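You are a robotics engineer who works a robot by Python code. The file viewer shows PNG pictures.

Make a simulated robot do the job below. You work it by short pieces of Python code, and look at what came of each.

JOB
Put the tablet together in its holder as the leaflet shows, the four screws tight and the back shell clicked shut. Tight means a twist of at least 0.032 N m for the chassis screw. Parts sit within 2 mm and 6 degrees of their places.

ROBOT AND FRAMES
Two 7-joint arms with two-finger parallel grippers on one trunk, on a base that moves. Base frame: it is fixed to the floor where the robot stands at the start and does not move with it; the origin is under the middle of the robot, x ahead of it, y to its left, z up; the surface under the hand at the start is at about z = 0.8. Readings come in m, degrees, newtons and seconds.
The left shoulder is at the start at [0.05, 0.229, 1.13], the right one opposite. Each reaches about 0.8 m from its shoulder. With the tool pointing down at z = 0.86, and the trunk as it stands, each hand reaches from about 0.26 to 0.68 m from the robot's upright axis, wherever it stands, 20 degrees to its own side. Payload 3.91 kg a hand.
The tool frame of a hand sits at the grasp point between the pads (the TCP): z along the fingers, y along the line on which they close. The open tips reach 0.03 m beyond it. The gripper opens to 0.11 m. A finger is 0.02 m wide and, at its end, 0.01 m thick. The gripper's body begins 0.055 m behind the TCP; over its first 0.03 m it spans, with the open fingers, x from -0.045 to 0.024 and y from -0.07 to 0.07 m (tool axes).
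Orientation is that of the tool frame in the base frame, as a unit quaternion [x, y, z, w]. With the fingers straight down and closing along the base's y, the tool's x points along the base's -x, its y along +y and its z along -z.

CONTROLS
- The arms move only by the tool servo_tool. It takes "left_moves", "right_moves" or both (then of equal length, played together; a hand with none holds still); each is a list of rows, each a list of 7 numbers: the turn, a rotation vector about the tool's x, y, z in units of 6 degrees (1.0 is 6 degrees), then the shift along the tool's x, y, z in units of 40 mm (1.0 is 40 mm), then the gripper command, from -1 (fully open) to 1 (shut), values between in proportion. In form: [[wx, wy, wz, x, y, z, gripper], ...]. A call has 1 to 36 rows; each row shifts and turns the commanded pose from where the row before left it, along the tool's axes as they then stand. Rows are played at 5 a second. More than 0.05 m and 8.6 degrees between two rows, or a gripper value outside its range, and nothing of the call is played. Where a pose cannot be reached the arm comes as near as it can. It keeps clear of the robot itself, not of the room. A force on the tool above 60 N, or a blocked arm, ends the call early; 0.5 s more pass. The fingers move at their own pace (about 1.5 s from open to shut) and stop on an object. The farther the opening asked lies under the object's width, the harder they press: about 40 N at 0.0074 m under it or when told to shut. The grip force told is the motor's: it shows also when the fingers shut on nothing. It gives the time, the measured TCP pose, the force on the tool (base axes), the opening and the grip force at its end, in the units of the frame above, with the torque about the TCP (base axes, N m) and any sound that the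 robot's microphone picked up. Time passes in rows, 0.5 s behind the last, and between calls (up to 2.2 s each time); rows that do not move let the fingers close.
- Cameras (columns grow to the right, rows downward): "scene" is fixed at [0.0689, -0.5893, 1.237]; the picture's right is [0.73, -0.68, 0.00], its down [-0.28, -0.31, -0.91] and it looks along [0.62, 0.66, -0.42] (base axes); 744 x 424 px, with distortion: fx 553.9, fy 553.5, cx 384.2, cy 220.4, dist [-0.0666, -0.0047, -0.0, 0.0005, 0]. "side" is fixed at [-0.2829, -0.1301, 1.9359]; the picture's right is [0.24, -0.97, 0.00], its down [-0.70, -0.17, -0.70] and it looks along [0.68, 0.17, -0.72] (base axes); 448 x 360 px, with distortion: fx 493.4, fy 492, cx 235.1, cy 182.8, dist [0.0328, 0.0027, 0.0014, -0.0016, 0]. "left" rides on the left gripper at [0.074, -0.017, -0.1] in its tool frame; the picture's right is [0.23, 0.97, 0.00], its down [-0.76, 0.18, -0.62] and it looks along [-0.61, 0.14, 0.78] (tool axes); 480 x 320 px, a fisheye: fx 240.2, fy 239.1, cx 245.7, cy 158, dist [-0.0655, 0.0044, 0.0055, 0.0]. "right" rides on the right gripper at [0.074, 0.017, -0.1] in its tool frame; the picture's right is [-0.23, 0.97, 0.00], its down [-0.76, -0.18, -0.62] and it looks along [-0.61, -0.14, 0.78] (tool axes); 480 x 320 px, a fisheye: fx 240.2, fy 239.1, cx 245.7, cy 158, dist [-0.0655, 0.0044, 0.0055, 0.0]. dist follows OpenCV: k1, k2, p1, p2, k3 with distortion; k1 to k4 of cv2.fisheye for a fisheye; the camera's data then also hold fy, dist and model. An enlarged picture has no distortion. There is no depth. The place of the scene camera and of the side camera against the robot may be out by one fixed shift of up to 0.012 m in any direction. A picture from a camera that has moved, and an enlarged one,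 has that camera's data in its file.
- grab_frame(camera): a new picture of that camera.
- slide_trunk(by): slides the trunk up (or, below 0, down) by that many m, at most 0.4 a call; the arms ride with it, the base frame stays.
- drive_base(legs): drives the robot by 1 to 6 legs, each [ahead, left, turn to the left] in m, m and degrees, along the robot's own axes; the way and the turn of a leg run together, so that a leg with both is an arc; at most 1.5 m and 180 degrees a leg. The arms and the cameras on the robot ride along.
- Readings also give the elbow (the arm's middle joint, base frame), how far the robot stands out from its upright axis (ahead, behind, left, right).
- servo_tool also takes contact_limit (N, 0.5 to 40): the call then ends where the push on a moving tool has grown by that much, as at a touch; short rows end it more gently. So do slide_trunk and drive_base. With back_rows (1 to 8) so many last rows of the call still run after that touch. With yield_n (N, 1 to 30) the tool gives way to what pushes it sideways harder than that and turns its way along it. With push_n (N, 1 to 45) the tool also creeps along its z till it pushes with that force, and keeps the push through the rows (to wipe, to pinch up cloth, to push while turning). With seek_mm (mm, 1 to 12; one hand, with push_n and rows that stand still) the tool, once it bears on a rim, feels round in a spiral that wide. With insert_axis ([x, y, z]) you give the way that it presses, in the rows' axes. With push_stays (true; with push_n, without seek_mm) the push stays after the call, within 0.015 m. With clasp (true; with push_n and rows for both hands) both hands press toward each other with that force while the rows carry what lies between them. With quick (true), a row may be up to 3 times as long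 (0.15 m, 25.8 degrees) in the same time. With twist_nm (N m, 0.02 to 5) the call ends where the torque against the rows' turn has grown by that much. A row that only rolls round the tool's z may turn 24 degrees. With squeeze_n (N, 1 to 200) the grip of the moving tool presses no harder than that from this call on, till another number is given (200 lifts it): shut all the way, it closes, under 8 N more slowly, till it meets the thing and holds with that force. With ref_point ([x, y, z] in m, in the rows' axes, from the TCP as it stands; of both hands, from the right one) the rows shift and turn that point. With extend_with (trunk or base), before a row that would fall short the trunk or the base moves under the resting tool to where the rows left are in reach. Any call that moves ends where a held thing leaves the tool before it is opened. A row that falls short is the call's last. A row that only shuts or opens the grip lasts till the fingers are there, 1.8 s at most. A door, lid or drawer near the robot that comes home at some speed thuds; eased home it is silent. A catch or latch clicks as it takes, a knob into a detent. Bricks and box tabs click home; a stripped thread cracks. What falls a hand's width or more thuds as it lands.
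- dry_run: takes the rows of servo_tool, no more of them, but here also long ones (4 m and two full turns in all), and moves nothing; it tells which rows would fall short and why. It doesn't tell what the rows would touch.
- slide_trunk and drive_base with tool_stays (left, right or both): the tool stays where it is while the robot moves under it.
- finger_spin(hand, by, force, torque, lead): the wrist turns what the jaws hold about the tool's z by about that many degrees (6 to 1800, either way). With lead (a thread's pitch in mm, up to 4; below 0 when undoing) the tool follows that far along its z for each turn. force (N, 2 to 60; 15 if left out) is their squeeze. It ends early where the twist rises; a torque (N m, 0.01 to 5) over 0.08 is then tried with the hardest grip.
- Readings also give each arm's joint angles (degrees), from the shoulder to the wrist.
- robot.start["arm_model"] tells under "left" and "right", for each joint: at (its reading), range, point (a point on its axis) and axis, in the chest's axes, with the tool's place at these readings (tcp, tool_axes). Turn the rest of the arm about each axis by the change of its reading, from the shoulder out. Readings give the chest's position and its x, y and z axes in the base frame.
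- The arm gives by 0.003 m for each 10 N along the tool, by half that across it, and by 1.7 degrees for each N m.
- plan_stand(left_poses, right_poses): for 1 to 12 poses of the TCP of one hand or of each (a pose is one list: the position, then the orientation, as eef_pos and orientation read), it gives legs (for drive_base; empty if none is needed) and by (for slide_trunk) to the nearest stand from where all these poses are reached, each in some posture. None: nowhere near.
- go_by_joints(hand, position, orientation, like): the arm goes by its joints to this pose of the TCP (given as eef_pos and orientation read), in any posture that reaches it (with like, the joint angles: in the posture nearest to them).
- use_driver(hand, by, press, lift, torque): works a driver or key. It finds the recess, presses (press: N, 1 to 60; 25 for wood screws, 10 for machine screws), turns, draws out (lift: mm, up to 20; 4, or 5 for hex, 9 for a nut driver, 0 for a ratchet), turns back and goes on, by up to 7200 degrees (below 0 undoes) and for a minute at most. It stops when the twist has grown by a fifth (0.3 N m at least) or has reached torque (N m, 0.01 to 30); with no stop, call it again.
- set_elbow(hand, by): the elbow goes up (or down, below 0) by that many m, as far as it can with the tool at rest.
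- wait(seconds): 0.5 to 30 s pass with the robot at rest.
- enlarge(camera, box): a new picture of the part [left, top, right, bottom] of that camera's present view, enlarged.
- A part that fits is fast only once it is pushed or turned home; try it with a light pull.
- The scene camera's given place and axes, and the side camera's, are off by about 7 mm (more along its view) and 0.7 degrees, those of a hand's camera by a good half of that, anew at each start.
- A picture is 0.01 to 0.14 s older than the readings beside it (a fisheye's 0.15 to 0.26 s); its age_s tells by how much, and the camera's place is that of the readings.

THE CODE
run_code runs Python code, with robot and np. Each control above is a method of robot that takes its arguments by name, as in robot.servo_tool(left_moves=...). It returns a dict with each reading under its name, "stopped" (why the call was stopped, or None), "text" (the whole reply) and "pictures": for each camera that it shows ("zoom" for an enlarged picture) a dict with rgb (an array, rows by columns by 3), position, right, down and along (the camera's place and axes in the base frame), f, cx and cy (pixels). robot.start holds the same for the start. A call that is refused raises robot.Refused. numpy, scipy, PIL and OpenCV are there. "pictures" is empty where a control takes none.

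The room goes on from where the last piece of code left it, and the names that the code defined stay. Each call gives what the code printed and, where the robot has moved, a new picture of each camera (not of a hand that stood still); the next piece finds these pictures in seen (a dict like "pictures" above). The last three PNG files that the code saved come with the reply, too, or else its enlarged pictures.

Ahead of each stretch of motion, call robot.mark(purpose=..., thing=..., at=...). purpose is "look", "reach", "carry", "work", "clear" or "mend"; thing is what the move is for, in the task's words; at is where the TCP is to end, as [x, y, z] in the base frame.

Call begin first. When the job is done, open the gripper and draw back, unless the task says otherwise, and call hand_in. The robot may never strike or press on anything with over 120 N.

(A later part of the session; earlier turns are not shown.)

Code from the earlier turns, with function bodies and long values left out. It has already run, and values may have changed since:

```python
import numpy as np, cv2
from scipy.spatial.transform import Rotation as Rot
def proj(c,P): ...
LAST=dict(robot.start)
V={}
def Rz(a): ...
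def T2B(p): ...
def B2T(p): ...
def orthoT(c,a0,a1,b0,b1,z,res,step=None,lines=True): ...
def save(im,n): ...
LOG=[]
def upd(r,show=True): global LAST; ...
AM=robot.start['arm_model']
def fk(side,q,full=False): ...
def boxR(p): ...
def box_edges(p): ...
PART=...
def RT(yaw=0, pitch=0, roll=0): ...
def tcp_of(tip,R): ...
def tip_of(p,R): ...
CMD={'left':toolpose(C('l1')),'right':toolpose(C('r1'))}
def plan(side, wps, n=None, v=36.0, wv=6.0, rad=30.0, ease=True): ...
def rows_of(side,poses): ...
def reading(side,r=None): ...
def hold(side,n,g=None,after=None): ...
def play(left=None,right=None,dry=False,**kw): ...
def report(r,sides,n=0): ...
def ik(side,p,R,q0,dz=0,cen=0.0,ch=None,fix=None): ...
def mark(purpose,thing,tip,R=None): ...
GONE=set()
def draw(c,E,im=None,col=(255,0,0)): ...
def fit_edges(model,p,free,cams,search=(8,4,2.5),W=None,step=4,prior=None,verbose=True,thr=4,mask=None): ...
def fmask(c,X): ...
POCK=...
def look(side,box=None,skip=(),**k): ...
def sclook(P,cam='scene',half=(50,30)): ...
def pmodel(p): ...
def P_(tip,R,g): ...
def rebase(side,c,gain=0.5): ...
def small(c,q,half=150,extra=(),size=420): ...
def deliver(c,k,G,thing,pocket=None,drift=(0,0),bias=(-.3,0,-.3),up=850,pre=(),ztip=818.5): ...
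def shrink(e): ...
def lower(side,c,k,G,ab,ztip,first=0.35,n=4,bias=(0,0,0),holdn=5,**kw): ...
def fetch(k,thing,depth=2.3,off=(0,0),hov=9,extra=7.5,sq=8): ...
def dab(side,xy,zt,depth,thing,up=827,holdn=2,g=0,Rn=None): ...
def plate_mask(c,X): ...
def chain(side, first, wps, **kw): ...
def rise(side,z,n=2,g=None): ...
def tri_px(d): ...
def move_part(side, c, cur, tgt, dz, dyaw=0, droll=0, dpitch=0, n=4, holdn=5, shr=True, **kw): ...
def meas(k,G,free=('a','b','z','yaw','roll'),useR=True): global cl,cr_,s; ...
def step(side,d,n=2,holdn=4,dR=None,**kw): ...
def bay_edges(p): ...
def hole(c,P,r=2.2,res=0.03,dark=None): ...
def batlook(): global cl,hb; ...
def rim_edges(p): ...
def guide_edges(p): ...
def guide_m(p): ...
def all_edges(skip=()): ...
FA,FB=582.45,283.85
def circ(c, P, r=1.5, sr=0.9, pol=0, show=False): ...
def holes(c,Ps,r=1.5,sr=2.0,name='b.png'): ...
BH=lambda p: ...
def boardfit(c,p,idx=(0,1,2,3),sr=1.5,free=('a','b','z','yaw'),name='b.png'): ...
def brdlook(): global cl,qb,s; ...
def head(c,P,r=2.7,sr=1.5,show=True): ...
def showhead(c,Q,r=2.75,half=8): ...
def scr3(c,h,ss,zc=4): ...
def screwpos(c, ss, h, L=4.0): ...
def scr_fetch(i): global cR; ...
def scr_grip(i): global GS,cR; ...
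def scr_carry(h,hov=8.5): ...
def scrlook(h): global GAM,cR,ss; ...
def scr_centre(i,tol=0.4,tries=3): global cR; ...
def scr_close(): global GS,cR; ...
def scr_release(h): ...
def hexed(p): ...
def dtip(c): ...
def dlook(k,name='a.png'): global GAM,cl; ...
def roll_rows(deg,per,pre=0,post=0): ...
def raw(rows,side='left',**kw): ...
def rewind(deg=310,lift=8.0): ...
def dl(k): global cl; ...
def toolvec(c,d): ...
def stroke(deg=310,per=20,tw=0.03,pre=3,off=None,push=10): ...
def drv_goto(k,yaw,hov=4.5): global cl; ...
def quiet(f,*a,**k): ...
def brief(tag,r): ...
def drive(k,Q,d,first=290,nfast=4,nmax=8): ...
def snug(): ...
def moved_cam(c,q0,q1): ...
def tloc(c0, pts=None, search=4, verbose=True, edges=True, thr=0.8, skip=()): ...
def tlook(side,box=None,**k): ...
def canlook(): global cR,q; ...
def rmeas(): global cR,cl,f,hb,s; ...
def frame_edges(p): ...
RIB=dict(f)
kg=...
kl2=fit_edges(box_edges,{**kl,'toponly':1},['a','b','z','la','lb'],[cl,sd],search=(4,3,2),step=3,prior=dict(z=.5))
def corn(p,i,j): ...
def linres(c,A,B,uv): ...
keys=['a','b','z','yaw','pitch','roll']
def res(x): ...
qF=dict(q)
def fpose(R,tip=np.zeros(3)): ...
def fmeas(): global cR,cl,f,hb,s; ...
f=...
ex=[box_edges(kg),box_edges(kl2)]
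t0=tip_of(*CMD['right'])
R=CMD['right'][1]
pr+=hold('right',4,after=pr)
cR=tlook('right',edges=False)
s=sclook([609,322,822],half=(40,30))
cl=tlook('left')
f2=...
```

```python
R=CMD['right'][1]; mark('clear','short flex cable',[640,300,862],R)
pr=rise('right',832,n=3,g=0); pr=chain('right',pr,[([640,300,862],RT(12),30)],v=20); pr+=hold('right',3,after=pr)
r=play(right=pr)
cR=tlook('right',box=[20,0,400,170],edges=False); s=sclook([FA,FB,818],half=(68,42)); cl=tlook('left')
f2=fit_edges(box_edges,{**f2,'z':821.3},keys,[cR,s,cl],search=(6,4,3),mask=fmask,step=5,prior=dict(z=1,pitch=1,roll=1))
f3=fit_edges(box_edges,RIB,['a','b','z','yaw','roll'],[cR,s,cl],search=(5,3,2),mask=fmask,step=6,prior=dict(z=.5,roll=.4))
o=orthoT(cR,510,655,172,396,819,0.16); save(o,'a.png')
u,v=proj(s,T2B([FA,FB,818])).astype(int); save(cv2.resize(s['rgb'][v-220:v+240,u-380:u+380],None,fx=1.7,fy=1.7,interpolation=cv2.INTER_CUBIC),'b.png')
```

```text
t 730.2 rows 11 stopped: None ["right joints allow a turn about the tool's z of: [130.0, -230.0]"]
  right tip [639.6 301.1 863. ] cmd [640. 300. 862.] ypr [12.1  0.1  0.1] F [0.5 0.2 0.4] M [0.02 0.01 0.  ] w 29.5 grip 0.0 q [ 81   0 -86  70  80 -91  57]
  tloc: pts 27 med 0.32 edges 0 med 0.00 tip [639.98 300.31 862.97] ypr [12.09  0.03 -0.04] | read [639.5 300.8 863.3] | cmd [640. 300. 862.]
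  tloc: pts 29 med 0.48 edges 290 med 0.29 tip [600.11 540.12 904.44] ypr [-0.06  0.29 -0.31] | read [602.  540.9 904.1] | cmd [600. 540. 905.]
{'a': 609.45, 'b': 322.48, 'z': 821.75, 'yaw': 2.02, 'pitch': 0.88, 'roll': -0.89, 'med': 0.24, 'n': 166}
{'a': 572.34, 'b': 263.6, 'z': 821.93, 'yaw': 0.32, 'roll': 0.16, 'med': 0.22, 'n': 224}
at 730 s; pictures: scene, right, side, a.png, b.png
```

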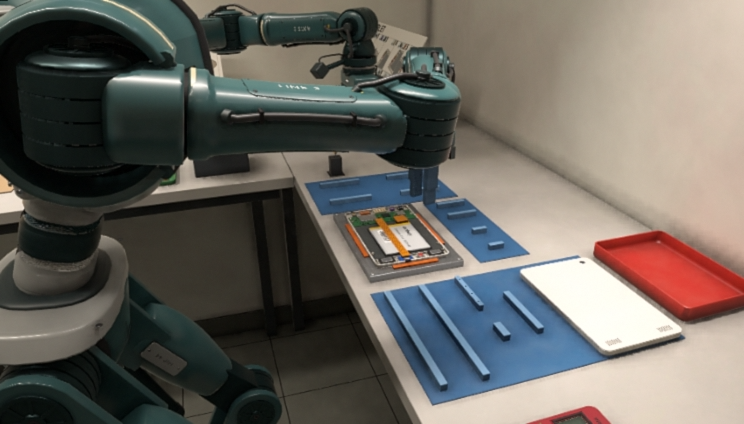

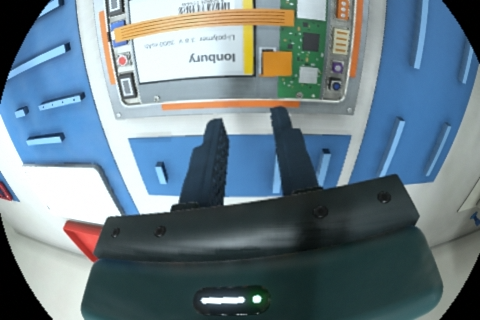

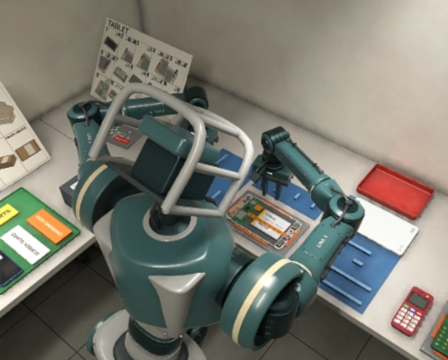

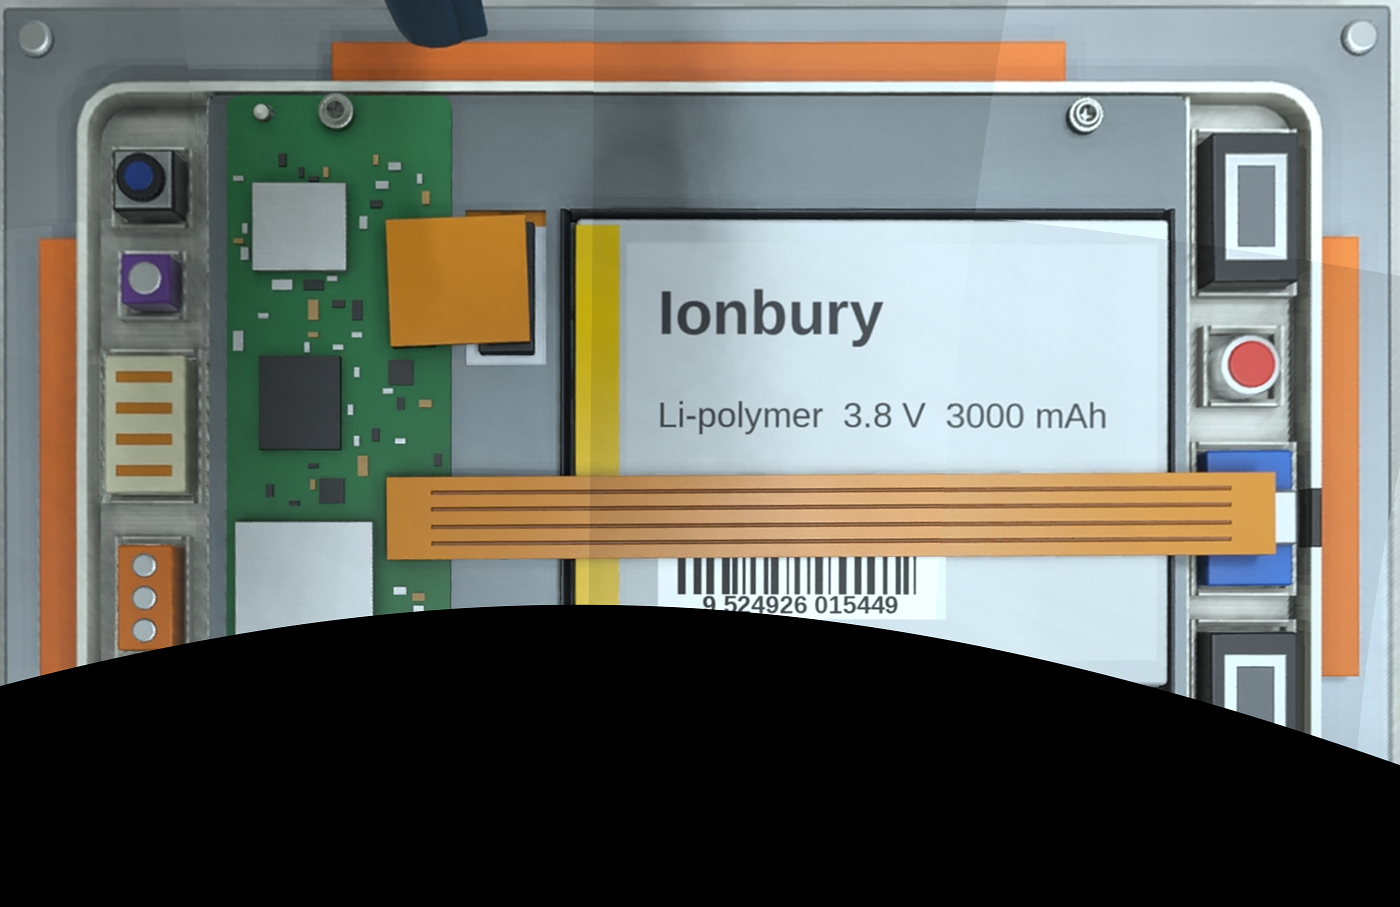

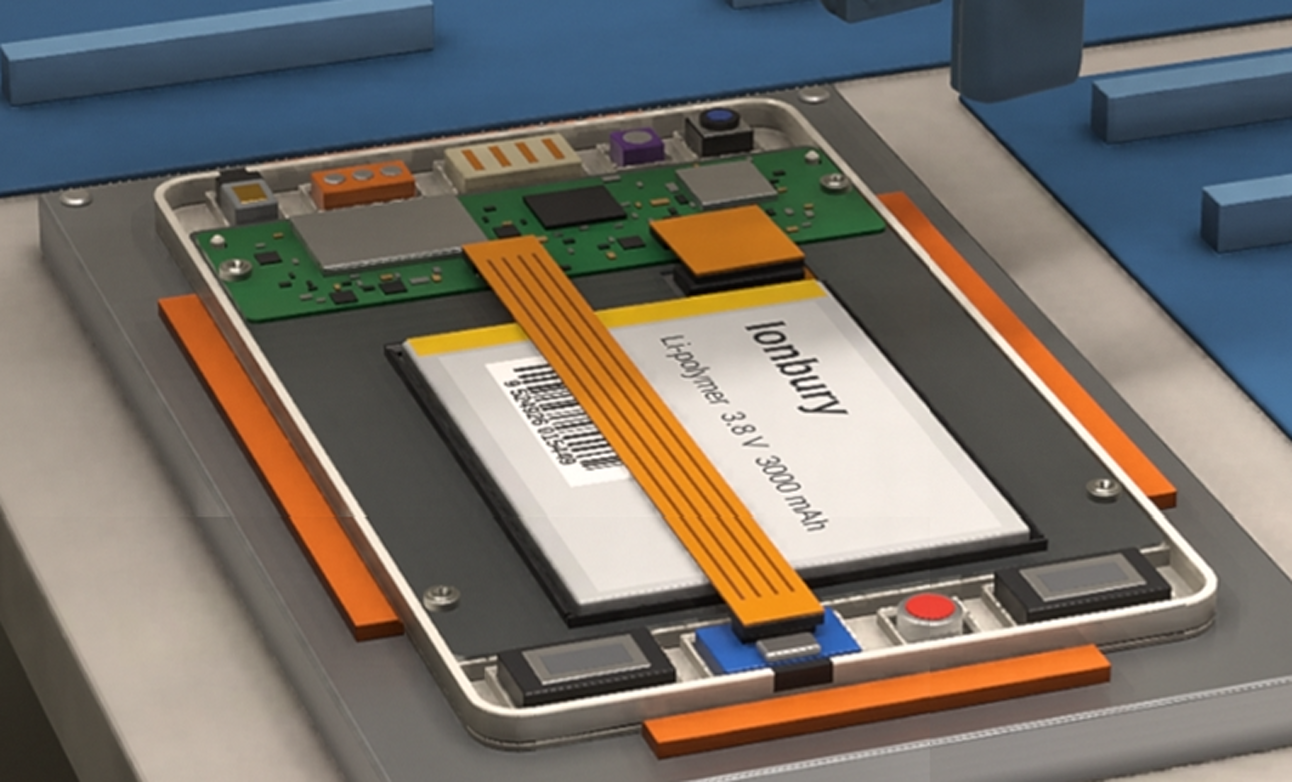

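```python
for L in LOG:
    h=[l for l in L.get('text','').split('\n') if l.startswith('heard')]
    if h: print(L['time'],h,'L',tip_of(*reading('left',L)).round(0),'R',tip_of(*reading('right',L)).round(0))
print(PART['shell'])
print([l for l in LAST['text'].split('\n')])
print({s_:[j['range'] for j in robot.start['arm_model'][s_]['joints']] if 'joints' in robot.start['arm_model'][s_] else robot.start['arm_model'][s_].keys() for s_ in('left','right')})
```

```text
149.7 ['heard: snap'] L [670. 540. 992.] R [572. 194. 819.]
670.9 ['heard: snap'] L [602. 539. 903.] R [558. 347. 820.]
702.7 ['heard: snap'] L [601. 539. 903.] R [573. 263. 822.]
727.5 ['heard: snap'] L [601. 540. 903.] R [611. 321. 820.]
{'a': 782.0504644884415, 'b': 11.39071986741345, 'z': 813.1055578602795, 'la': 123.45577870495885, 'lb': 203.41573647349603, 'h': 7.422783515844936, 'yaw': -0.09387260542417691, 'pitch': 0, 'roll': 0, 'name': 'shell', 'med': 0.194278253965536, 'n': 736}
['time: 730.2', 'left_eef_pos: [0.7717, 0.2443, 0.9336]', 'left_orientation: [0.212, 0.977, -0.002, -0.002]', 'left_wrist_force: [0.0, -0.4, -0.2]', 'left_mean force: [0.09, -0.34, -0.08]', 'left_torque: [0.02, 0.0, -0.01]', 'left_width: 0.0299', 'left_grasp_force: 0.0', 'left_joint angles: [80.0, 63.5, -77.9, 107.0, -93.0, 94.2, -136.6]', 'left_elbow: [0.6435, 0.5137, 1.1024]', 'right_eef_pos: [0.7069, 0.0105, 0.8928]', 'right_orientation: [0.107, 0.994, 0.001, -0.001]', 'right_wrist_force: [0.5, 0.0, 0.4]', 'right_mean force: [-0.2, -0.11, 0.0]', 'right_torque: [0.02, 0.0, 0.0]', 'right_width: 0.0295', 'right_grasp_force: 0.0', 'right_joint angles: [81.4, -0.4, -85.7, 69.9, 80.5, -91.1, 57.2]', 'right_elbow: [0.4818, -0.1903, 1.0803]', "right joints allow a turn about the tool's z of: [130.0, -230.0]", 'trunk travel left (down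, up): [-0.345, 0.158]', 'robot x, y, heading: [0.2426, 0.1485, -24.8]', 'stands out: [0.526, 0.295, 0.564, 0.295]', 'chest position: [0.2452, 0.1494, 1.1249]', 'chest axes: [[0.9063, -0.4227, 0.0], [0.4227, 0.9063, 0.0], [0.0, 0.0, 1.0]]']
{'left': dict_keys(['at', 'range', 'point', 'axis', 'slides', 'tcp', 'tool_axes']), 'right': dict_keys(['at', 'range', 'point', 'axis', 'slides', 'tcp', 'tool_axes'])}
at 730 s; pictures: none, as the robot has not moved
```

```python
for L in LOG:
    for s_ in('left','right'):
        F=L.get(s_+'_wrist_force')
        if F is not None and F[2]>4 and (L['time']<330 or L['time']>660): print(L['time'],s_,tip_of(*reading(s_,L)).round(1),'F',F[2],'w',round(L[s_+'_width']*1e3,1))
print(POCK)
print(AM['left']['range'],AM['right']['range'])
```

```text
16.9 right [611.4 372.6 819.7] F 4.7 w 7.3
22.1 right [611.7 373.7 818.8] F 9.5 w 0.1
38.9 right [626.6 372.2 821.4] F 13.8 w 0.0
50.2 right [589.5 373.2 818.8] F 4.9 w 12.6
54.2 right [587.8 372.2 818.3] F 10.0 w 0.1
70.3 right [538.6 372.2 819.5] F 9.4 w 0.0
88.1 right [559.8 372.2 818.4] F 6.5 w 0.6
101.5 right [597.4 194.1 818.9] F 8.7 w 0.0
115.3 right [623.7 193.2 818.9] F 5.6 w 0.0
134.3 right [542.4 195.7 818.9] F 7.7 w 0.0
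145.3 right [573.5 196.4 819. ] F 4.8 w 13.4
149.7 right [572.1 194.2 819. ] F 10.7 w 0.0
151.6 right [543.2 196.3 819.3] F 13.1 w 0.0
153.7 right [597.9 193.7 818.8] F 15.2 w 0.0
155.6 right [623.6 193.2 818.3] F 9.8 w 0.0
158.7 right [561.8 371.6 819.7] F 13.4 w 0.0
197.3 right [624.2 195.  819.7] F 13.2 w 0.0
220.0 left [584.4 281.3 816.5] F 9.9 w 72.2
225.8 left [702.8 508.2 812.6] F 4.9 w 87.4
227.6 left [702.6 507.9 812.7] F 4.2 w 77.6
236.0 left [582.3 282.5 817.4] F 7.2 w 77.6
251.0 left [582.7 257.9 819.2] F 4.3 w 73.4
255.5 left [583.4 256.2 820.6] F 9.6 w 46.4
277.2 left [583.  342.6 819.6] F 6.1 w 10.3
320.8 right [529.8 345.1 820. ] F 5.5 w 4.8
675.4 right [557.5 346.  820.6] F 13.8 w 0.0
695.4 right [572.  196.5 818.7] F 4.3 w 12.7
702.7 right [573.2 263.1 821.6] F 7.0 w 0.0
727.5 right [610.5 321.4 820.5] F 10.5 w 0.0
{'cam': (44.159113730242034, 89, 10, 10), 'pur': (28.11809141673925, 89, 8, 8), 'ant': (5.065301233165471, 89, 22, 13), 'org': (-22.52872906050498, 89, 17, 9), 'jack': (-43.740823398482306, 89, 8, 14), 'spkF': (39.8633548872982, -89, 24, 14), 'red': (14.880329394108317, -89, 10, 10), 'usb': (-10.108770500213081, -89, 22, 14), 'spkN': (-40.05413683878545, -89, 24, 14)}
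[[-66.0, 170.0], [-23.0, 147.0], [-147.0, 147.0], [2.0, 144.0], [-164.0, 164.0], [-115.0, 115.0], [-172.0, 172.0]] [[-66.0, 170.0], [-23.0, 147.0], [-147.0, 147.0], [2.0, 144.0], [-164.0, 164.0], [-115.0, 115.0], [-172.0, 172.0]]
at 730 s; pictures: none, as the robot has not moved
```

```python
SH=PART['shell']; RRs,RLs=RT(90),RT(-90)
def pose7(tip,R): return [float(x) for x in np.r_[tcp_of(tip,R),Rot.from_matrix(R).as_quat()]]
src=np.array([SH['a'],SH['b'],806.]); dst=np.array([582.5,283.95,815.5]); e=np.array([0,112.,0])
way=[src+[0,0,40],src,src+[0,0,35],dst+[0,0,25],dst]
ps=robot.plan_stand(left_poses=[pose7(w+e,RLs) for w in way],right_poses=[pose7(w-e,RRs) for w in way]); print(ps['text'] if 'text' in ps else ps)
pc=np.array(LAST['chest position']); Rc=np.array(LAST['chest axes']).T; print(B2T(pc))
for da,db,dz in((0,-200,0),(50,-200,0),(70,-180,0),(90,-160,0),(100,-130,0),(70,-150,-40)):
    ch=(pc+T2B([da,db,dz]),Rc); print('shift',da,db,dz)
    for side,R,sg in(('left',RLs,1),('right',RRs,-1)):
        q_=np.array(LAST[side+'_joint angles']); q_[6]+=(90 if side=='left' else -80); out=[]
        for w in (way[1],way[2],(way[2]+way[3])/2,way[4]):
            q_,er,mg=ik(side,tcp_of(w+sg*e,R),R,q_,cen=.3,ch=ch); out.append('e%.1f m%.0f %s'%(er,mg,np.round(q_).astype(int)))
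        print('   ',side,' | '.join(out))
sd=robot.grab_frame(camera='side')['pictures']['side']['rgb']; save(cv2.resize(V['si0']['rgb'],None,fx=.45,fy=.45,interpolation=cv2.INTER_AREA),'a.png'); save(cv2.resize(V['sc0']['rgb'],None,fx=.3,fy=.3,interpolation=cv2.INTER_AREA),'b.png')
```

```text
legs: [[0.15, -0.225, 0.0]]
by: -0.3
[ 161.7873  237.2093 1124.9   ]
shift 0 -200 0
    left e151.4 m0 [ 109    6 -147   90  -96   32 -172] | e157.5 m0 [ 114    6 -147   93  -94   32 -172] | e130.6 m0 [ 117   27 -147  113 -106   42 -172] | e148.0 m0 [ 112   50 -147  125 -123   56 -172]
    right e0.0 m32 [ 79   9 -85  39  81 -83 -61] | e0.0 m29 [ 82  11 -87  42  83 -86 -60] | e0.0 m30 [ 84   7 -93  68  86 -84 -30] | e0.0 m12 [ 80 -11 -95  68  82 -83 -11]
shift 50 -200 0
    left e126.0 m0 [ 112    6 -147   96  -94   33 -172] | e132.8 m0 [ 117    7 -147   99  -92   33 -172] | e109.2 m0 [ 119   30 -147  119 -105   44 -172] | e136.3 m0 [ 112   54 -147  132 -123   61 -172]
    right e0.0 m33 [ 79  21 -90  63  82 -82 -48] | e0.0 m31 [ 84  22 -92  65  86 -84 -47] | e0.0 m32 [ 86  12 -96  83  87 -83 -19] | e0.0 m14 [ 81  -9 -97  79  82 -83  -1]
shift 70 -180 0
    left e115.4 m0 [ 113    4 -147   97  -91   32 -172] | e122.3 m0 [ 116    6 -143  100  -90   37 -172] | e94.2 m0 [ 121   27 -147  121 -102   44 -172] | e119.2 m0 [ 113   53 -147  135 -121   62 -172]
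    right e0.0 m33 [ 79  27 -90  72  82 -82 -45] | e0.0 m31 [ 84  27 -92  74  86 -84 -44] | e0.0 m33 [ 86  16 -97  90  87 -82 -16] | e0.0 m17 [ 82  -6 -99  88  82 -82   4]
shift 90 -160 0
    left e105.1 m0 [ 111    4 -142   98  -90   37 -172] | e111.4 m0 [ 113    8 -136  100  -90   44 -172] | e79.4 m0 [ 122   25 -147  123  -99   42 -172] | e101.6 m0 [ 114   53 -147  138 -120   62 -172]
    right e0.0 m33 [ 79  32 -91  79  82 -82 -43] | e0.0 m32 [ 84  33 -93  81  86 -83 -42] | e0.0 m33 [ 87  21 -98  98  86 -82 -13] | e0.0 m21 [  83   -2 -100   95   82  -81    8]
shift 100 -130 0
    left e99.6 m0 [ 108    4 -135   95  -90   44 -172] | e104.9 m0 [ 109    7 -129   98  -90   51 -172] | e67.6 m0 [ 123   20 -147  122  -95   39 -172] | e79.7 m0 [ 115   50 -147  139 -117   60 -172]
    right e0.0 m34 [ 79  37 -91  83  82 -81 -45] | e0.0 m32 [ 84  38 -93  85  86 -83 -44] | e0.0 m33 [ 87  27 -98 103  85 -82 -14] | e0.0 m26 [  83    3 -101  103   81  -81   11]
shift 70 -150 -40
    left e122.3 m0 [ 112    7 -135   97  -90   45 -172] | e128.8 m0 [ 112   11 -128   99  -90   53 -172] | e97.4 m0 [ 128   22 -147  123  -95   41 -172] | e109.8 m0 [ 122   49 -147  139 -112   62 -172]
    right e0.0 m30 [ 84  31 -91  75  86 -85 -47] | e0.0 m29 [ 90  32 -94  76  91 -86 -47] | e0.0 m32 [ 93  22 -98  95  92 -83 -18] | e0.0 m23 [ 90   0 -99  96  89 -81   5]
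at 730 s; pictures: scene, side, a.png, b.png
```

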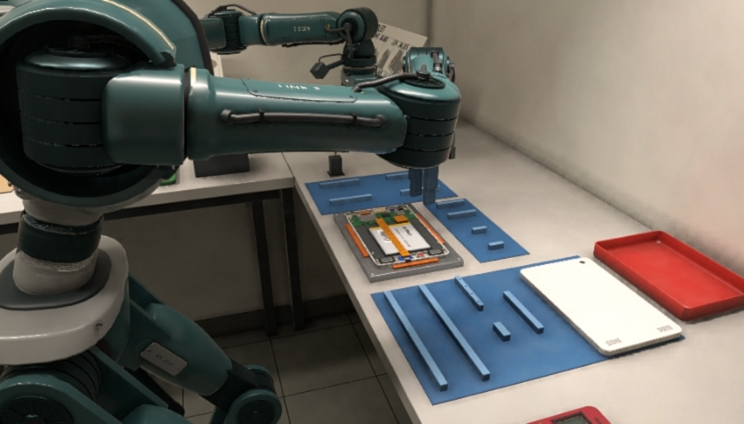

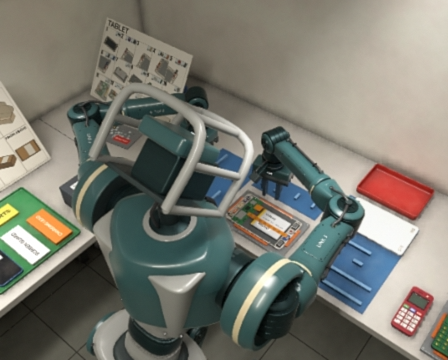

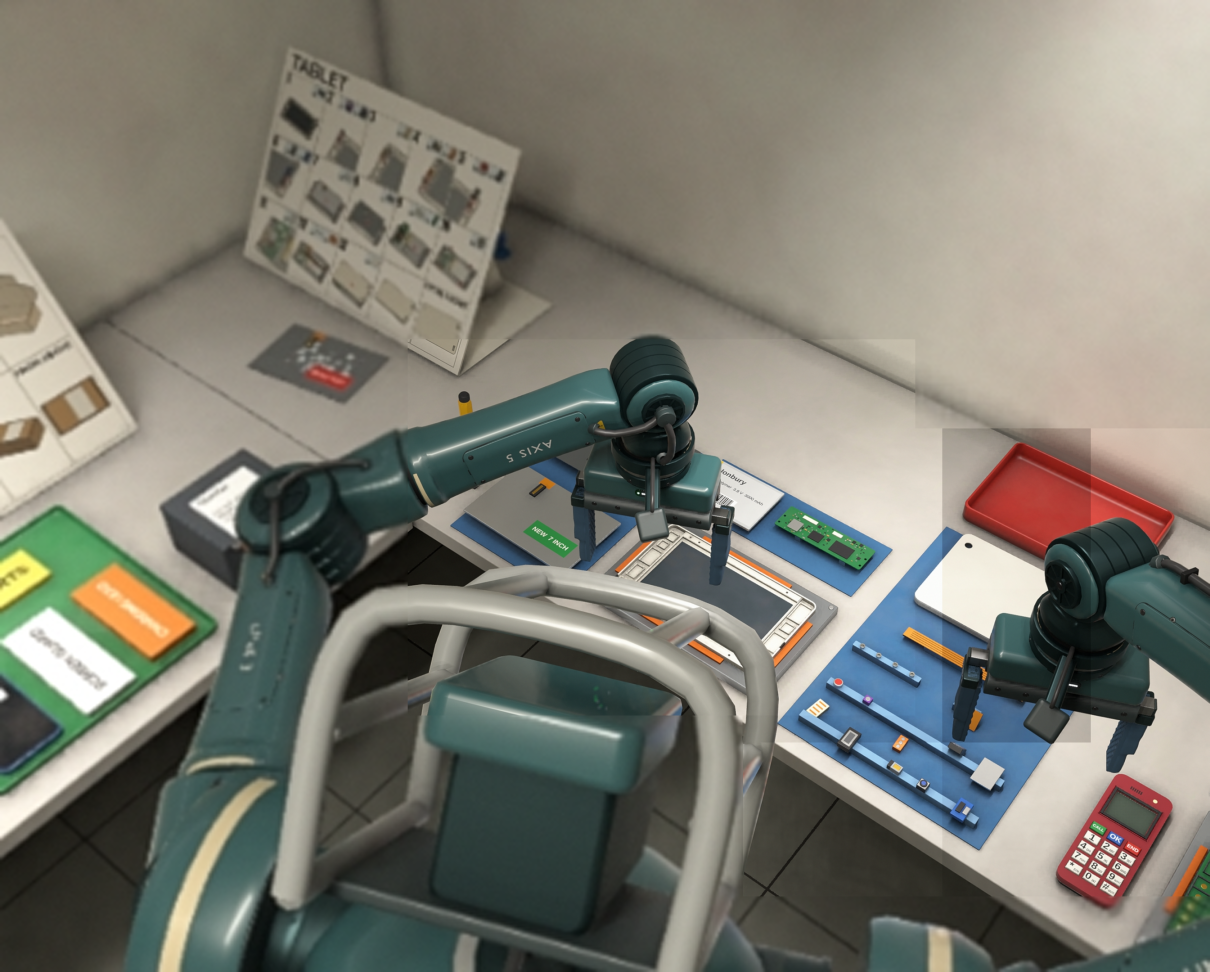

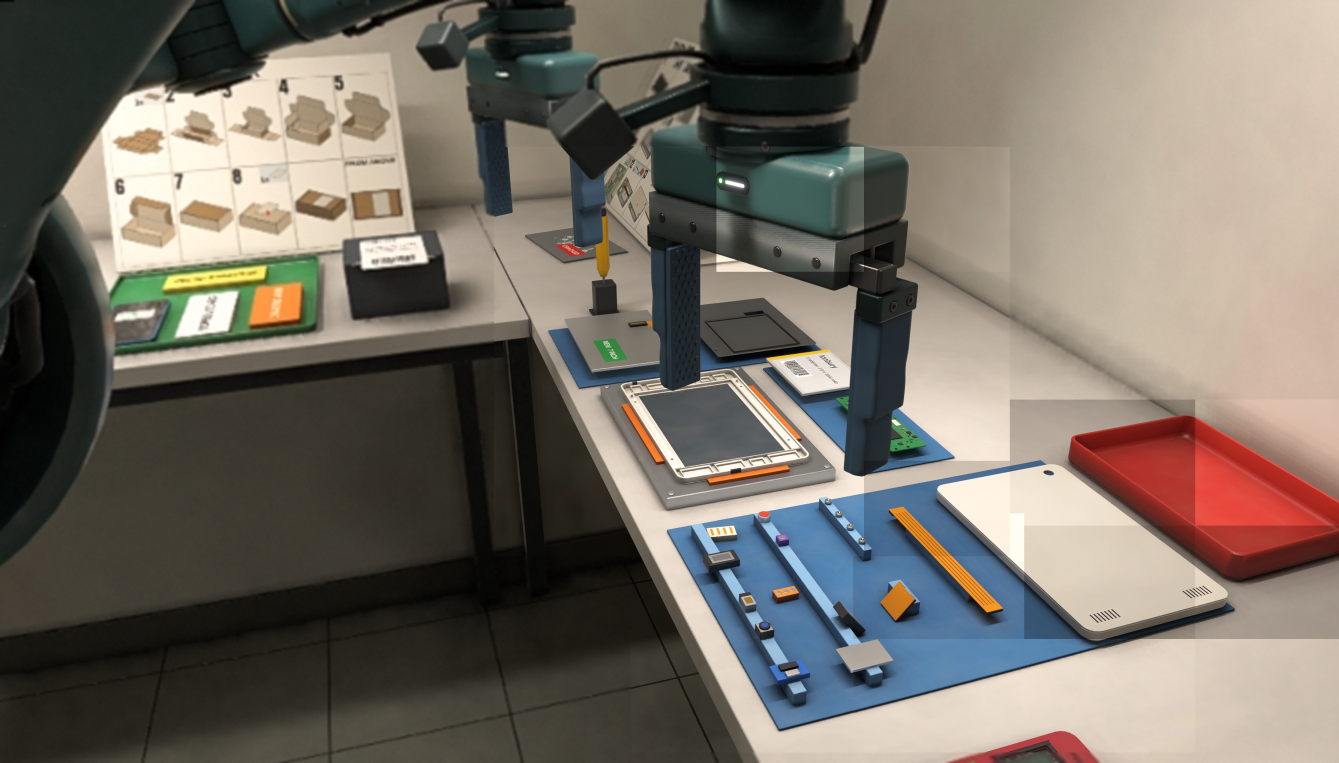

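```python
RLs=RT(90)
ps=robot.plan_stand(left_poses=[pose7(w+e,RLs) for w in way],right_poses=[pose7(w-e,RRs) for w in way]); print(ps['text'] if 'text' in ps else ps)
for da,db,dz in((0,-200,0),(40,-200,0),(60,-180,0),(70,-150,0),(90,-130,0)):
    ch=(pc+T2B([da,db,dz]),Rc); print('shift',da,db,dz)
    for side,R,sg in(('left',RLs,1),('right',RRs,-1)):
        q_=np.array(LAST[side+'_joint angles']); q_[6]+=(90 if side=='left' else -80); out=[]
        for w in (way[1],way[2],(way[2]+way[3])/2,way[4]):
            q_,er,mg=ik(side,tcp_of(w+sg*e,R),R,q_,cen=.3,ch=ch); P_e=fk(side,q_,True)[2][3]; out.append('e%.1f m%.0f %s el%s'%(er,mg,np.round(q_).astype(int),B2T(ch[0]+Rc@P_e).round().astype(int)))
        print('   ',side,'\n          '.join(out))
```

```text
legs: [[0.15, -0.225, 0.0]]
by: -0.3
shift 0 -200 0
    left e0.0 m27 [ 80   4 -91  35 -94  81 -58] el[ 521  264 1073]
          e0.0 m29 [ 85   6 -94  39 -90  83 -56] el[ 524  273 1096]
          e0.0 m34 [ 87  42 -97  86 -92  81 -45] el[ 460  456 1110]
          e0.0 m37 [ 78  71 -92 106 -97  78 -54] el[ 333  551 1099]
    right e0.0 m32 [ 79   9 -85  39  81 -83 -61] el[ 512 -227 1065]
          e0.0 m29 [ 82  11 -87  42  83 -86 -60] el[ 514 -235 1085]
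          e0.0 m30 [ 84   7 -93  68  86 -84 -30] el[ 517 -214 1092]
          e0.0 m12 [ 80 -11 -95  68  82 -83 -11] el[ 506 -116 1072]
shift 40 -200 0
    left e0.0 m34 [ 81  14 -93  57 -94  81 -46] el[ 557  316 1076]
          e0.0 m33 [ 86  15 -97  59 -89  82 -45] el[ 559  321 1104]
          e0.0 m35 [ 88  47 -98  97 -93  80 -39] el[ 481  477 1112]
          e0.0 m30 [ 75  77 -90 114 -99  78 -51] el[ 342  563 1102]
    right e0.0 m32 [ 79  19 -89  59  82 -83 -50] el[ 542 -277 1068]
          e0.0 m31 [ 84  20 -91  62  86 -84 -49] el[ 545 -282 1091]
          e0.0 m32 [ 86  11 -96  80  87 -83 -21] el[ 556 -234 1099]
          e0.0 m13 [ 81 -10 -97  77  82 -83  -3] el[ 548 -124 1075]
shift 60 -180 0
    left e0.0 m34 [ 81  14 -94  63 -95  81 -40] el[ 577  337 1076]
          e0.0 m34 [ 87  15 -97  65 -89  81 -39] el[ 580  341 1106]
          e0.0 m35 [ 88  47 -99 102 -94  80 -33] el[ 503  495 1113]
          e0.0 m24 [  74   78  -91  120 -101   78  -46] el[ 358  584 1102]
    right e0.0 m33 [ 79  25 -90  68  82 -82 -47] el[ 552 -289 1070]
          e0.0 m31 [ 84  26 -92  70  86 -84 -46] el[ 554 -293 1094]
          e0.0 m33 [ 86  16 -97  88  87 -82 -18] el[ 571 -241 1103]
          e0.0 m17 [ 82  -6 -98  86  82 -82   2] el[ 573 -125 1079]
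shift 70 -150 0
    left e0.0 m33 [ 81  10 -94  62 -95  81 -37] el[ 589  349 1076]
          e0.0 m34 [ 87  11 -98  64 -89  81 -36] el[ 592  352 1106]
          e0.0 m35 [  88   43 -100  104  -94   80  -28] el[ 526  511 1115]
          e0.0 m20 [  75   76  -92  124 -102   78  -39] el[ 381  610 1099]
    right e0.0 m33 [ 79  31 -90  73  82 -82 -48] el[ 550 -286 1071]
          e0.0 m31 [ 84  31 -92  75  86 -84 -47] el[ 551 -290 1095]
          e0.0 m33 [ 86  22 -97  94  86 -82 -18] el[ 573 -241 1104]
          e0.0 m23 [ 83   0 -99  94  82 -81   5] el[ 586 -125 1083]
shift 90 -130 0
    left e0.0 m33 [ 81  10 -95  67 -95  81 -32] el[ 610  365 1076]
          e0.0 m33 [ 87  10 -98  69 -89  81 -31] el[ 613  367 1108]
          e0.0 m35 [  89   42 -101  108  -94   80  -22] el[ 551  524 1117]
          e0.0 m15 [  75   75  -93  129 -104   79  -34] el[ 403  629 1098]
    right e0.0 m33 [ 79  36 -90  80  82 -82 -46] el[ 555 -291 1073]
          e0.0 m32 [ 84  37 -92  82  86 -83 -45] el[ 556 -295 1097]
          e0.0 m33 [ 87  26 -97 101  85 -82 -15] el[ 584 -245 1105]
          e0.0 m26 [  83    3 -100  101   81  -82    8] el[ 607 -124 1082]
at 730 s; pictures: scene, side
```

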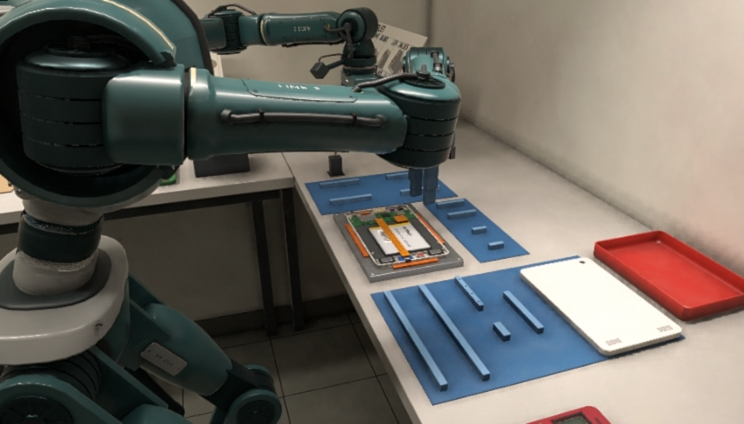

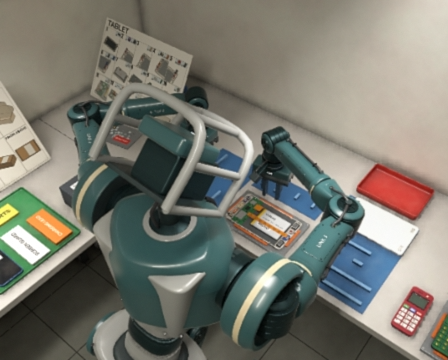

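```python
def both_rows(pl,pr): return dict(left_moves=rows_of('left',pl),right_moves=rows_of('right',pr))
def longrows(side,P):
    p,R=CMD[side]; rows=[]
    for tip,Rn,g in P:
        pn=tcp_of(tip,Rn); rows.append([*(np.degrees(Rot.from_matrix(R.T@Rn).as_rotvec())/6),*(R.T@(pn-p)/.04),1-2*g/110]); p,R=pn,Rn
    return [[float(x) for x in r_] for r_ in rows]
for sh in ((50,-170,0),(40,-200,0),(70,-160,0)):
    W=[src+[0,0,55],src+[0,0,20],src,src+[0,0,35]]+[src+(dst-src)*t*[1,1,0]+[0,0,40] for t in(.25,.5,.75,1)]+[dst]
    rl=longrows('left',[(w+e-sh,RLs,76) for w in W]); rr=longrows('right',[(w-e-sh,RRs,76) for w in W])
    print(sh,robot.dry_run(left_moves=rl,right_moves=rr)['text'])
```

```text
(50, -170, 0) every row is in reach
(40, -200, 0) every row is in reach
(70, -160, 0) every row is in reach
at 730 s; pictures: scene, side
```

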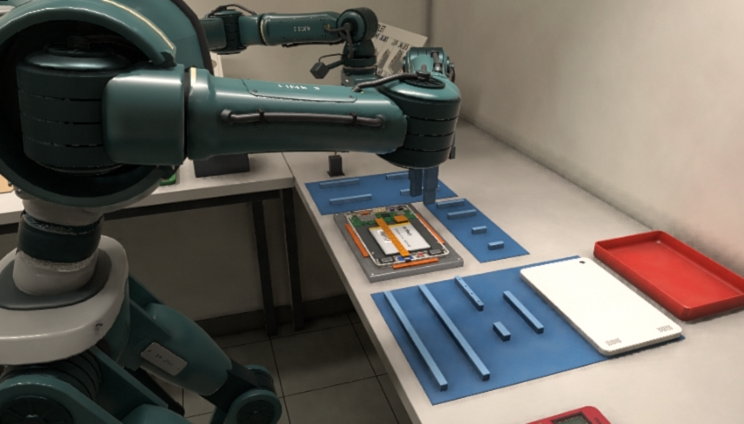

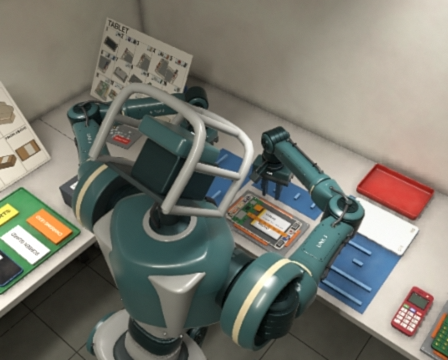

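```python
shf=np.array([45.,-180,0]); cS=np.array([SH['a'],SH['b'],0]); eo=np.array([0,119.,0])
mark('reach','back shell',src-e,RRs)
pl=plan('left',[(cS+eo-shf+[0,0,858],RLs,76)],v=30,wv=7.5); pr=plan('right',[(cS-eo-shf+[0,0,858],RRs,76)],v=30,wv=7.5,n=len(pl))
play(left=pl,right=pr,dry=True)
r=play(left=pl,right=pr,squeeze_n=200)
def basepose():
    x,y,h=LAST['robot x, y, heading']; return np.array([x,y,0.]),Rz(np.radians(h))
p0_,R0_=basepose(); leg=R0_.T@T2B(shf); print(leg)
r=upd(robot.drive_base(legs=[[float(leg[0]),float(leg[1]),0.]]))
p1_,R1_=basepose(); D=R1_@R0_.T
for sd_ in CMD: CMD[sd_]=(p1_+D@(CMD[sd_][0]-p0_),D@CMD[sd_][1])
report(r,['left','right'])
```

```text
15 rows: every row is in reach
t 733.9 rows 15 stopped: None ["left joints allow a turn about the tool's z of: [120.0, -220.0]", "right joints allow a turn about the tool's z of: [220.0, -120.0]"]
  left tip [737.8 310.8 855. ] cmd [737.1 310.4 858. ] ypr [90.1 -0.1  0.2] F [ 0.5 -0.1 -0.4] M [ 0.01  0.   -0.01] w 75.6 grip 0.0 q [  80   13  -80   60 -103   92  -44]
  right tip [738.   70.9 858.1] cmd [737.1  72.4 858. ] ypr [90.1 -0.1 -0.2] F [-0.7 -0.2  0. ] M [-0.01 -0.    0.  ] w 75.2 grip 0.0 q [ 84  25 -87  66  85 -87 -50]
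[ 0.0464 -0.1796  0.    ]
time: 736.4
left_eef_pos: [0.7662, -0.2043, 0.8851]
left_orientation: [-0.543, 0.84, 0.002, 0.0]
left_wrist_force: [-0.9, -0.6, 0.3]
left_torque: [0.01, 0.02, 0.01]
left_width: 0.0756
left_grasp_force: 0.1
left_joint angles: [79.5, 13.0, -79.5, 59.6, -102.8, 91.9, -43.9]
left_elbow: [0.6471, 0.071, 1.0711]
right_eef_pos: [0.6679, -0.4203, 0.8876]
right_orientation: [-0.544, 0.839, -0.001, 0.002]
right_wrist_force: [0.4, -0.4, 0.3]
right_torque: [0.01, -0.02, 0.02]
right_width: 0.0752
right_grasp_force: 0.1
right_joint angles: [83.7, 24.9, -87.4, 66.1, 84.6, -87.3, -49.4]
right_elbow: [0.3722, -0.4867, 1.0924]
trunk travel left (down, up): [-0.343, 0.16]
robot x, y, heading: [0.2094, -0.0322, -24.5]
stands out: [0.634, 0.295, 0.348, 0.405]
chest position: [0.211, -0.0326, 1.1228]
chest axes: [[0.9069, -0.4214, 0.0], [0.4214, 0.9069, 0.0002], [0.0, -0.0002, 1.0]]
t 736.4 rows 0 stopped: None []
  left tip [782.2 129.9 855.3] cmd [780.9 135.1 858. ] ypr [90.1 -0.1  0.2] F [-0.6 -0.9  0.3] M [0.   0.02 0.01] w 75.6 grip 0.1 q [  80   13  -80   60 -103   92  -44]
  right tip [ 781.9 -107.5  857.8] cmd [ 782.2 -102.9  858. ] ypr [90.3 -0.1 -0.2] F [ 0.5 -0.2  0.3] M [ 0.02 -0.01  0.02] w 75.2 grip 0.1 q [ 84  25 -87  66  85 -87 -49]
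at 736 s; pictures: scene, right, left, side
```

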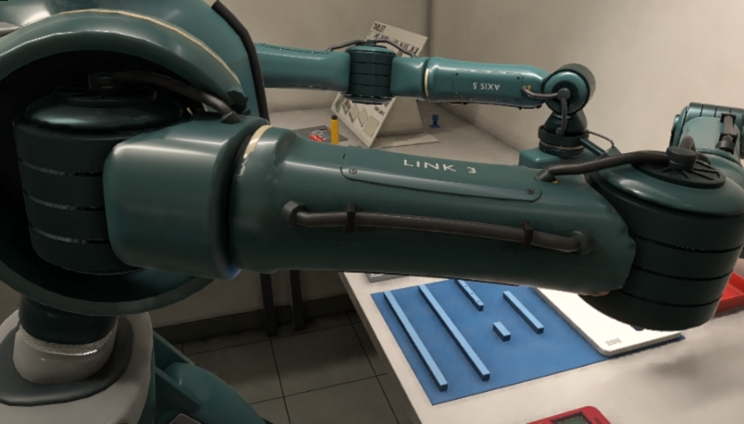

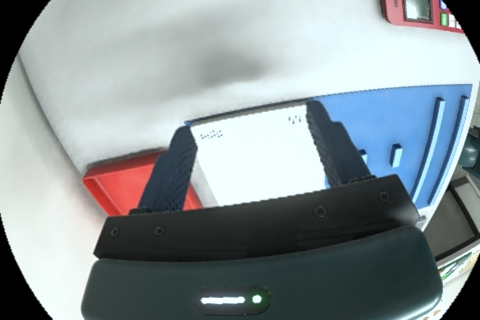

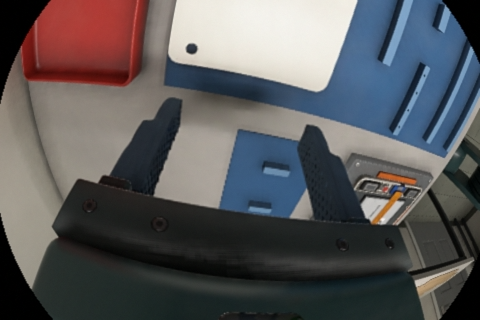

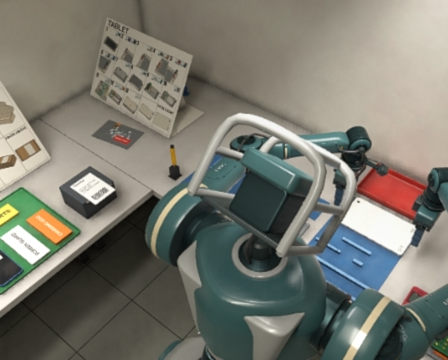

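```python
print(GONE)
def shell_edges(p):
    # straight parts of the top outline and of the skirt's lower outline
    R=boxR(p); o=np.array([p['a'],p['b'],p['z']]); x,y,h=p['la']/2,p['lb']/2,p['h']; E=[]; k=13
    for s_ in(1,-1):
        for zz,nz in((0,1),(-h,-1)):
            E.append(([s_*x,-y+k,zz],[s_*x,y-k,zz],[s_,0,0],[0,0,nz])); E.append(([-x+k,s_*y,zz],[x-k,s_*y,zz],[0,s_,0],[0,0,nz]))
    E=np.array(E,float)@R.T; E[:,:2]+=o; return E
WB=[20,0,440,200]
cR=look('right',box=WB); cl=look('left',box=WB)
im=np.vstack([cv2.resize(draw(c,shell_edges(SH))[0:1100,300:2600],None,fx=.55,fy=.55,interpolation=cv2.INTER_AREA) for c in(cR,cl)]); save(im,'a.png')
```

```text
{'l0_500_6', 'l0_500_10', 'r3a_1', 'l0c_4', 'l0c_5', 'r3b_3', 'r1_495_7', 'r1_495_13', 'm3NL', 'hNL', 'r3b_6', 'lb4', 'r3b_2', 'l0c_9', 'l1_680_22', 'cam', 'l1_495_12', 'l1_495_11', 'hFR', 'l1_680_18', 'l1_495_3', 'r1_495_0', 'l0_500_9', 'l1_680_24', 'l0_500_3', 'l1_495_6', 'l1_495_2', 'l0_500_4', 'l1_680_0', 'l1_495_10', 'l1_680_9', 'r3a_0', 'red', 'l0_500_11', 'l0c_1', 'l1_495_13', 'r3b_5', 'l1_680_4', 'l0_500_7', 'l1_680_1', 'l1_680_12', 'l1_680_16', 'l1_680_8', 'r1_495_14', 'r1_495_4', 'r3b_0', 'l0c_10', 'r3b_1', 'hNR', 'l1_680_17', 'l1_495_1', 'r1_495_2', 'l1_680_6', 'l1_495_9', 'l1_680_7', 'l1_680_5', 'lb2', 'l1_495_14', 'chNR', 'lb3', 'l0c_8', 'l0_500_5', 'l0c_0', 'l1_680_3', 'l0_500_1', 'l1_680_14', 'l1_495_5', 'l0c_7', 'l1_680_19', 'l1_680_11', 'l1_680_13', 'r3b_7', 'l1_495_7', 'r1_495_8', 'l1_495_8', 'l1_680_21', 'l1_495_0', 'l0_500_0', 'r1_495_10', 'r1_495_1', 'l0c_12', 'r1_495_9', 'hFL', 'l0c_3', 'l1_495_4', 'l1_680_2', 'pur', 'l1_680_10', 'r1_495_19', 'r1_495_6', 'l0c_2', 'r3b_4', 'l0c_6', 'lb1', 'r3b_8', 'l0_500_12', 'l0_500_2', 'r1_495_3', 'l1_680_15', 'r1_495_5'}
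  loc: pts 5 med 0.40 edges 180 med 0.32 tip [ 781.15 -106.99  858.12] ypr [90.12 -0.19 -0.41] | read [ 781.8 -108.2  857.6] [90.21 -0.14 -0.28] | cmd [ 782.15 -102.9   858.  ]
  loc: pts 6 med 0.73 edges 345 med 0.36 tip [781.4  130.79 856.16] ypr [90.    0.03  0.03] | read [782.6 131.  855.1] [90.05 -0.1   0.15] | cmd [780.91 135.1  858.  ]
at 736 s; pictures: a.png
```

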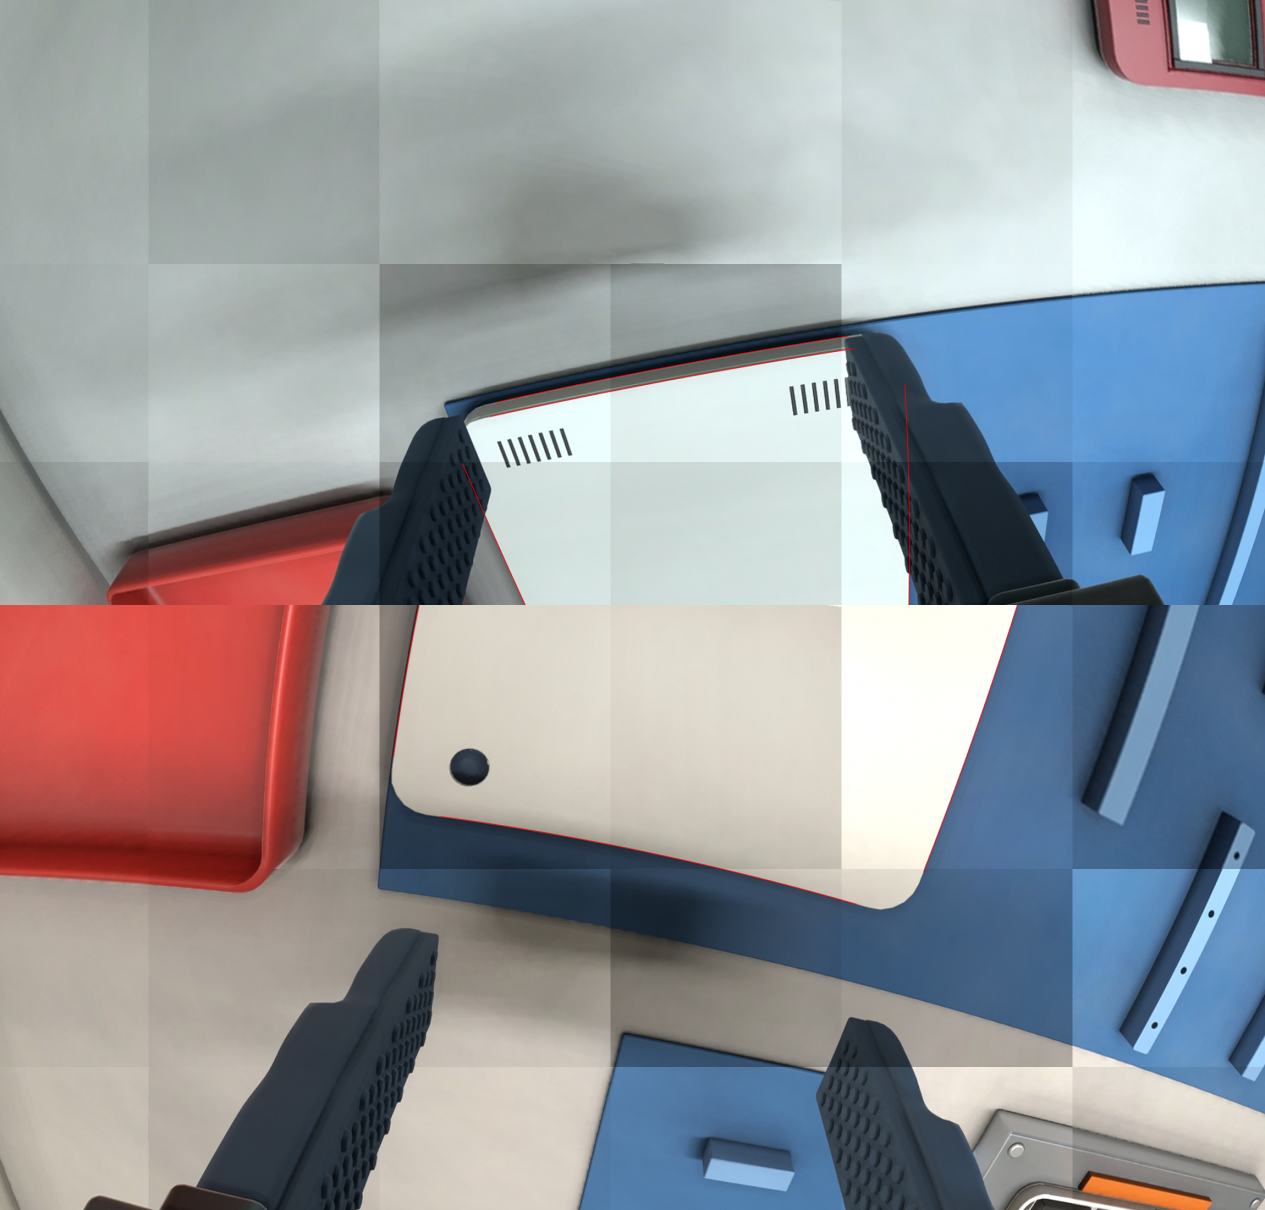

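```python
rebase('right',cR,0.8); rebase('left',cl,0.8)
CMD['left']=(CMD['left'][0]+[0,0,.0008],CMD['left'][1])
RC=RT(89.9); eg=np.array([0.17,114.9,0])
pl=plan('left',[(cS+eg*1.012+[0,0,825],RC,None),(cS+eg+[0,0,807.3],RC,None)],v=12,rad=8); pr=plan('right',[(cS-eg*1.012+[0,0,825],RC,None),(cS-eg+[0,0,807.3],RC,None)],v=12,rad=8,n=len(pl))
pl+=hold('left',4,after=pl); pr+=hold('right',4,after=pr)
r=play(left=pl,right=pr)
cR=look('right',box=WB); cl=look('left',box=WB)
im=np.vstack([cv2.resize(draw(c,shell_edges(SH))[0:1100,300:2600],None,fx=.55,fy=.55,interpolation=cv2.INTER_AREA) for c in(cR,cl)]); save(im,'a.png')
```

```text
t 738.6 rows 11 stopped: None ["left joints allow a turn about the tool's z of: [120.0, -220.0]", "right joints allow a turn about the tool's z of: [220.0, -120.0]"]
  left tip [782.8 126.1 807.3] cmd [782.2 126.3 807.3] ypr [90.1 -0.1  0.2] F [ 0.4 -0.6 -0.4] M [ 0.01 -0.04  0.  ] w 75.6 grip 0.0 q [  76   11  -81   56 -105   87  -45]
  right tip [ 783.1 -104.2  807.9] cmd [ 781.9 -103.5  807.3] ypr [90.3 -0.1 -0.2] F [ 0.  -0.3  0. ] M [-0.02  0.    0.01] w 75.2 grip 0.0 q [ 79  23 -88  63  82 -83 -50]
  loc: pts 2 med 0.40 edges 88 med 0.25 tip [ 781.69 -104.3   806.81] ypr [90.22 -0.2  -0.3 ] | read [ 782.1 -104.5  807.1] [90.2  -0.12 -0.27] | cmd [ 781.88 -103.51  807.3 ]
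  loc: pts 3 med 0.54 edges 159 med 0.22 tip [782.78 127.03 807.37] ypr [90.   -0.15  0.17] | read [783.2 127.4 807. ] [90.05 -0.15  0.24] | cmd [782.22 126.29 807.3 ]
at 739 s; pictures: scene, right, left, side, a.png
```

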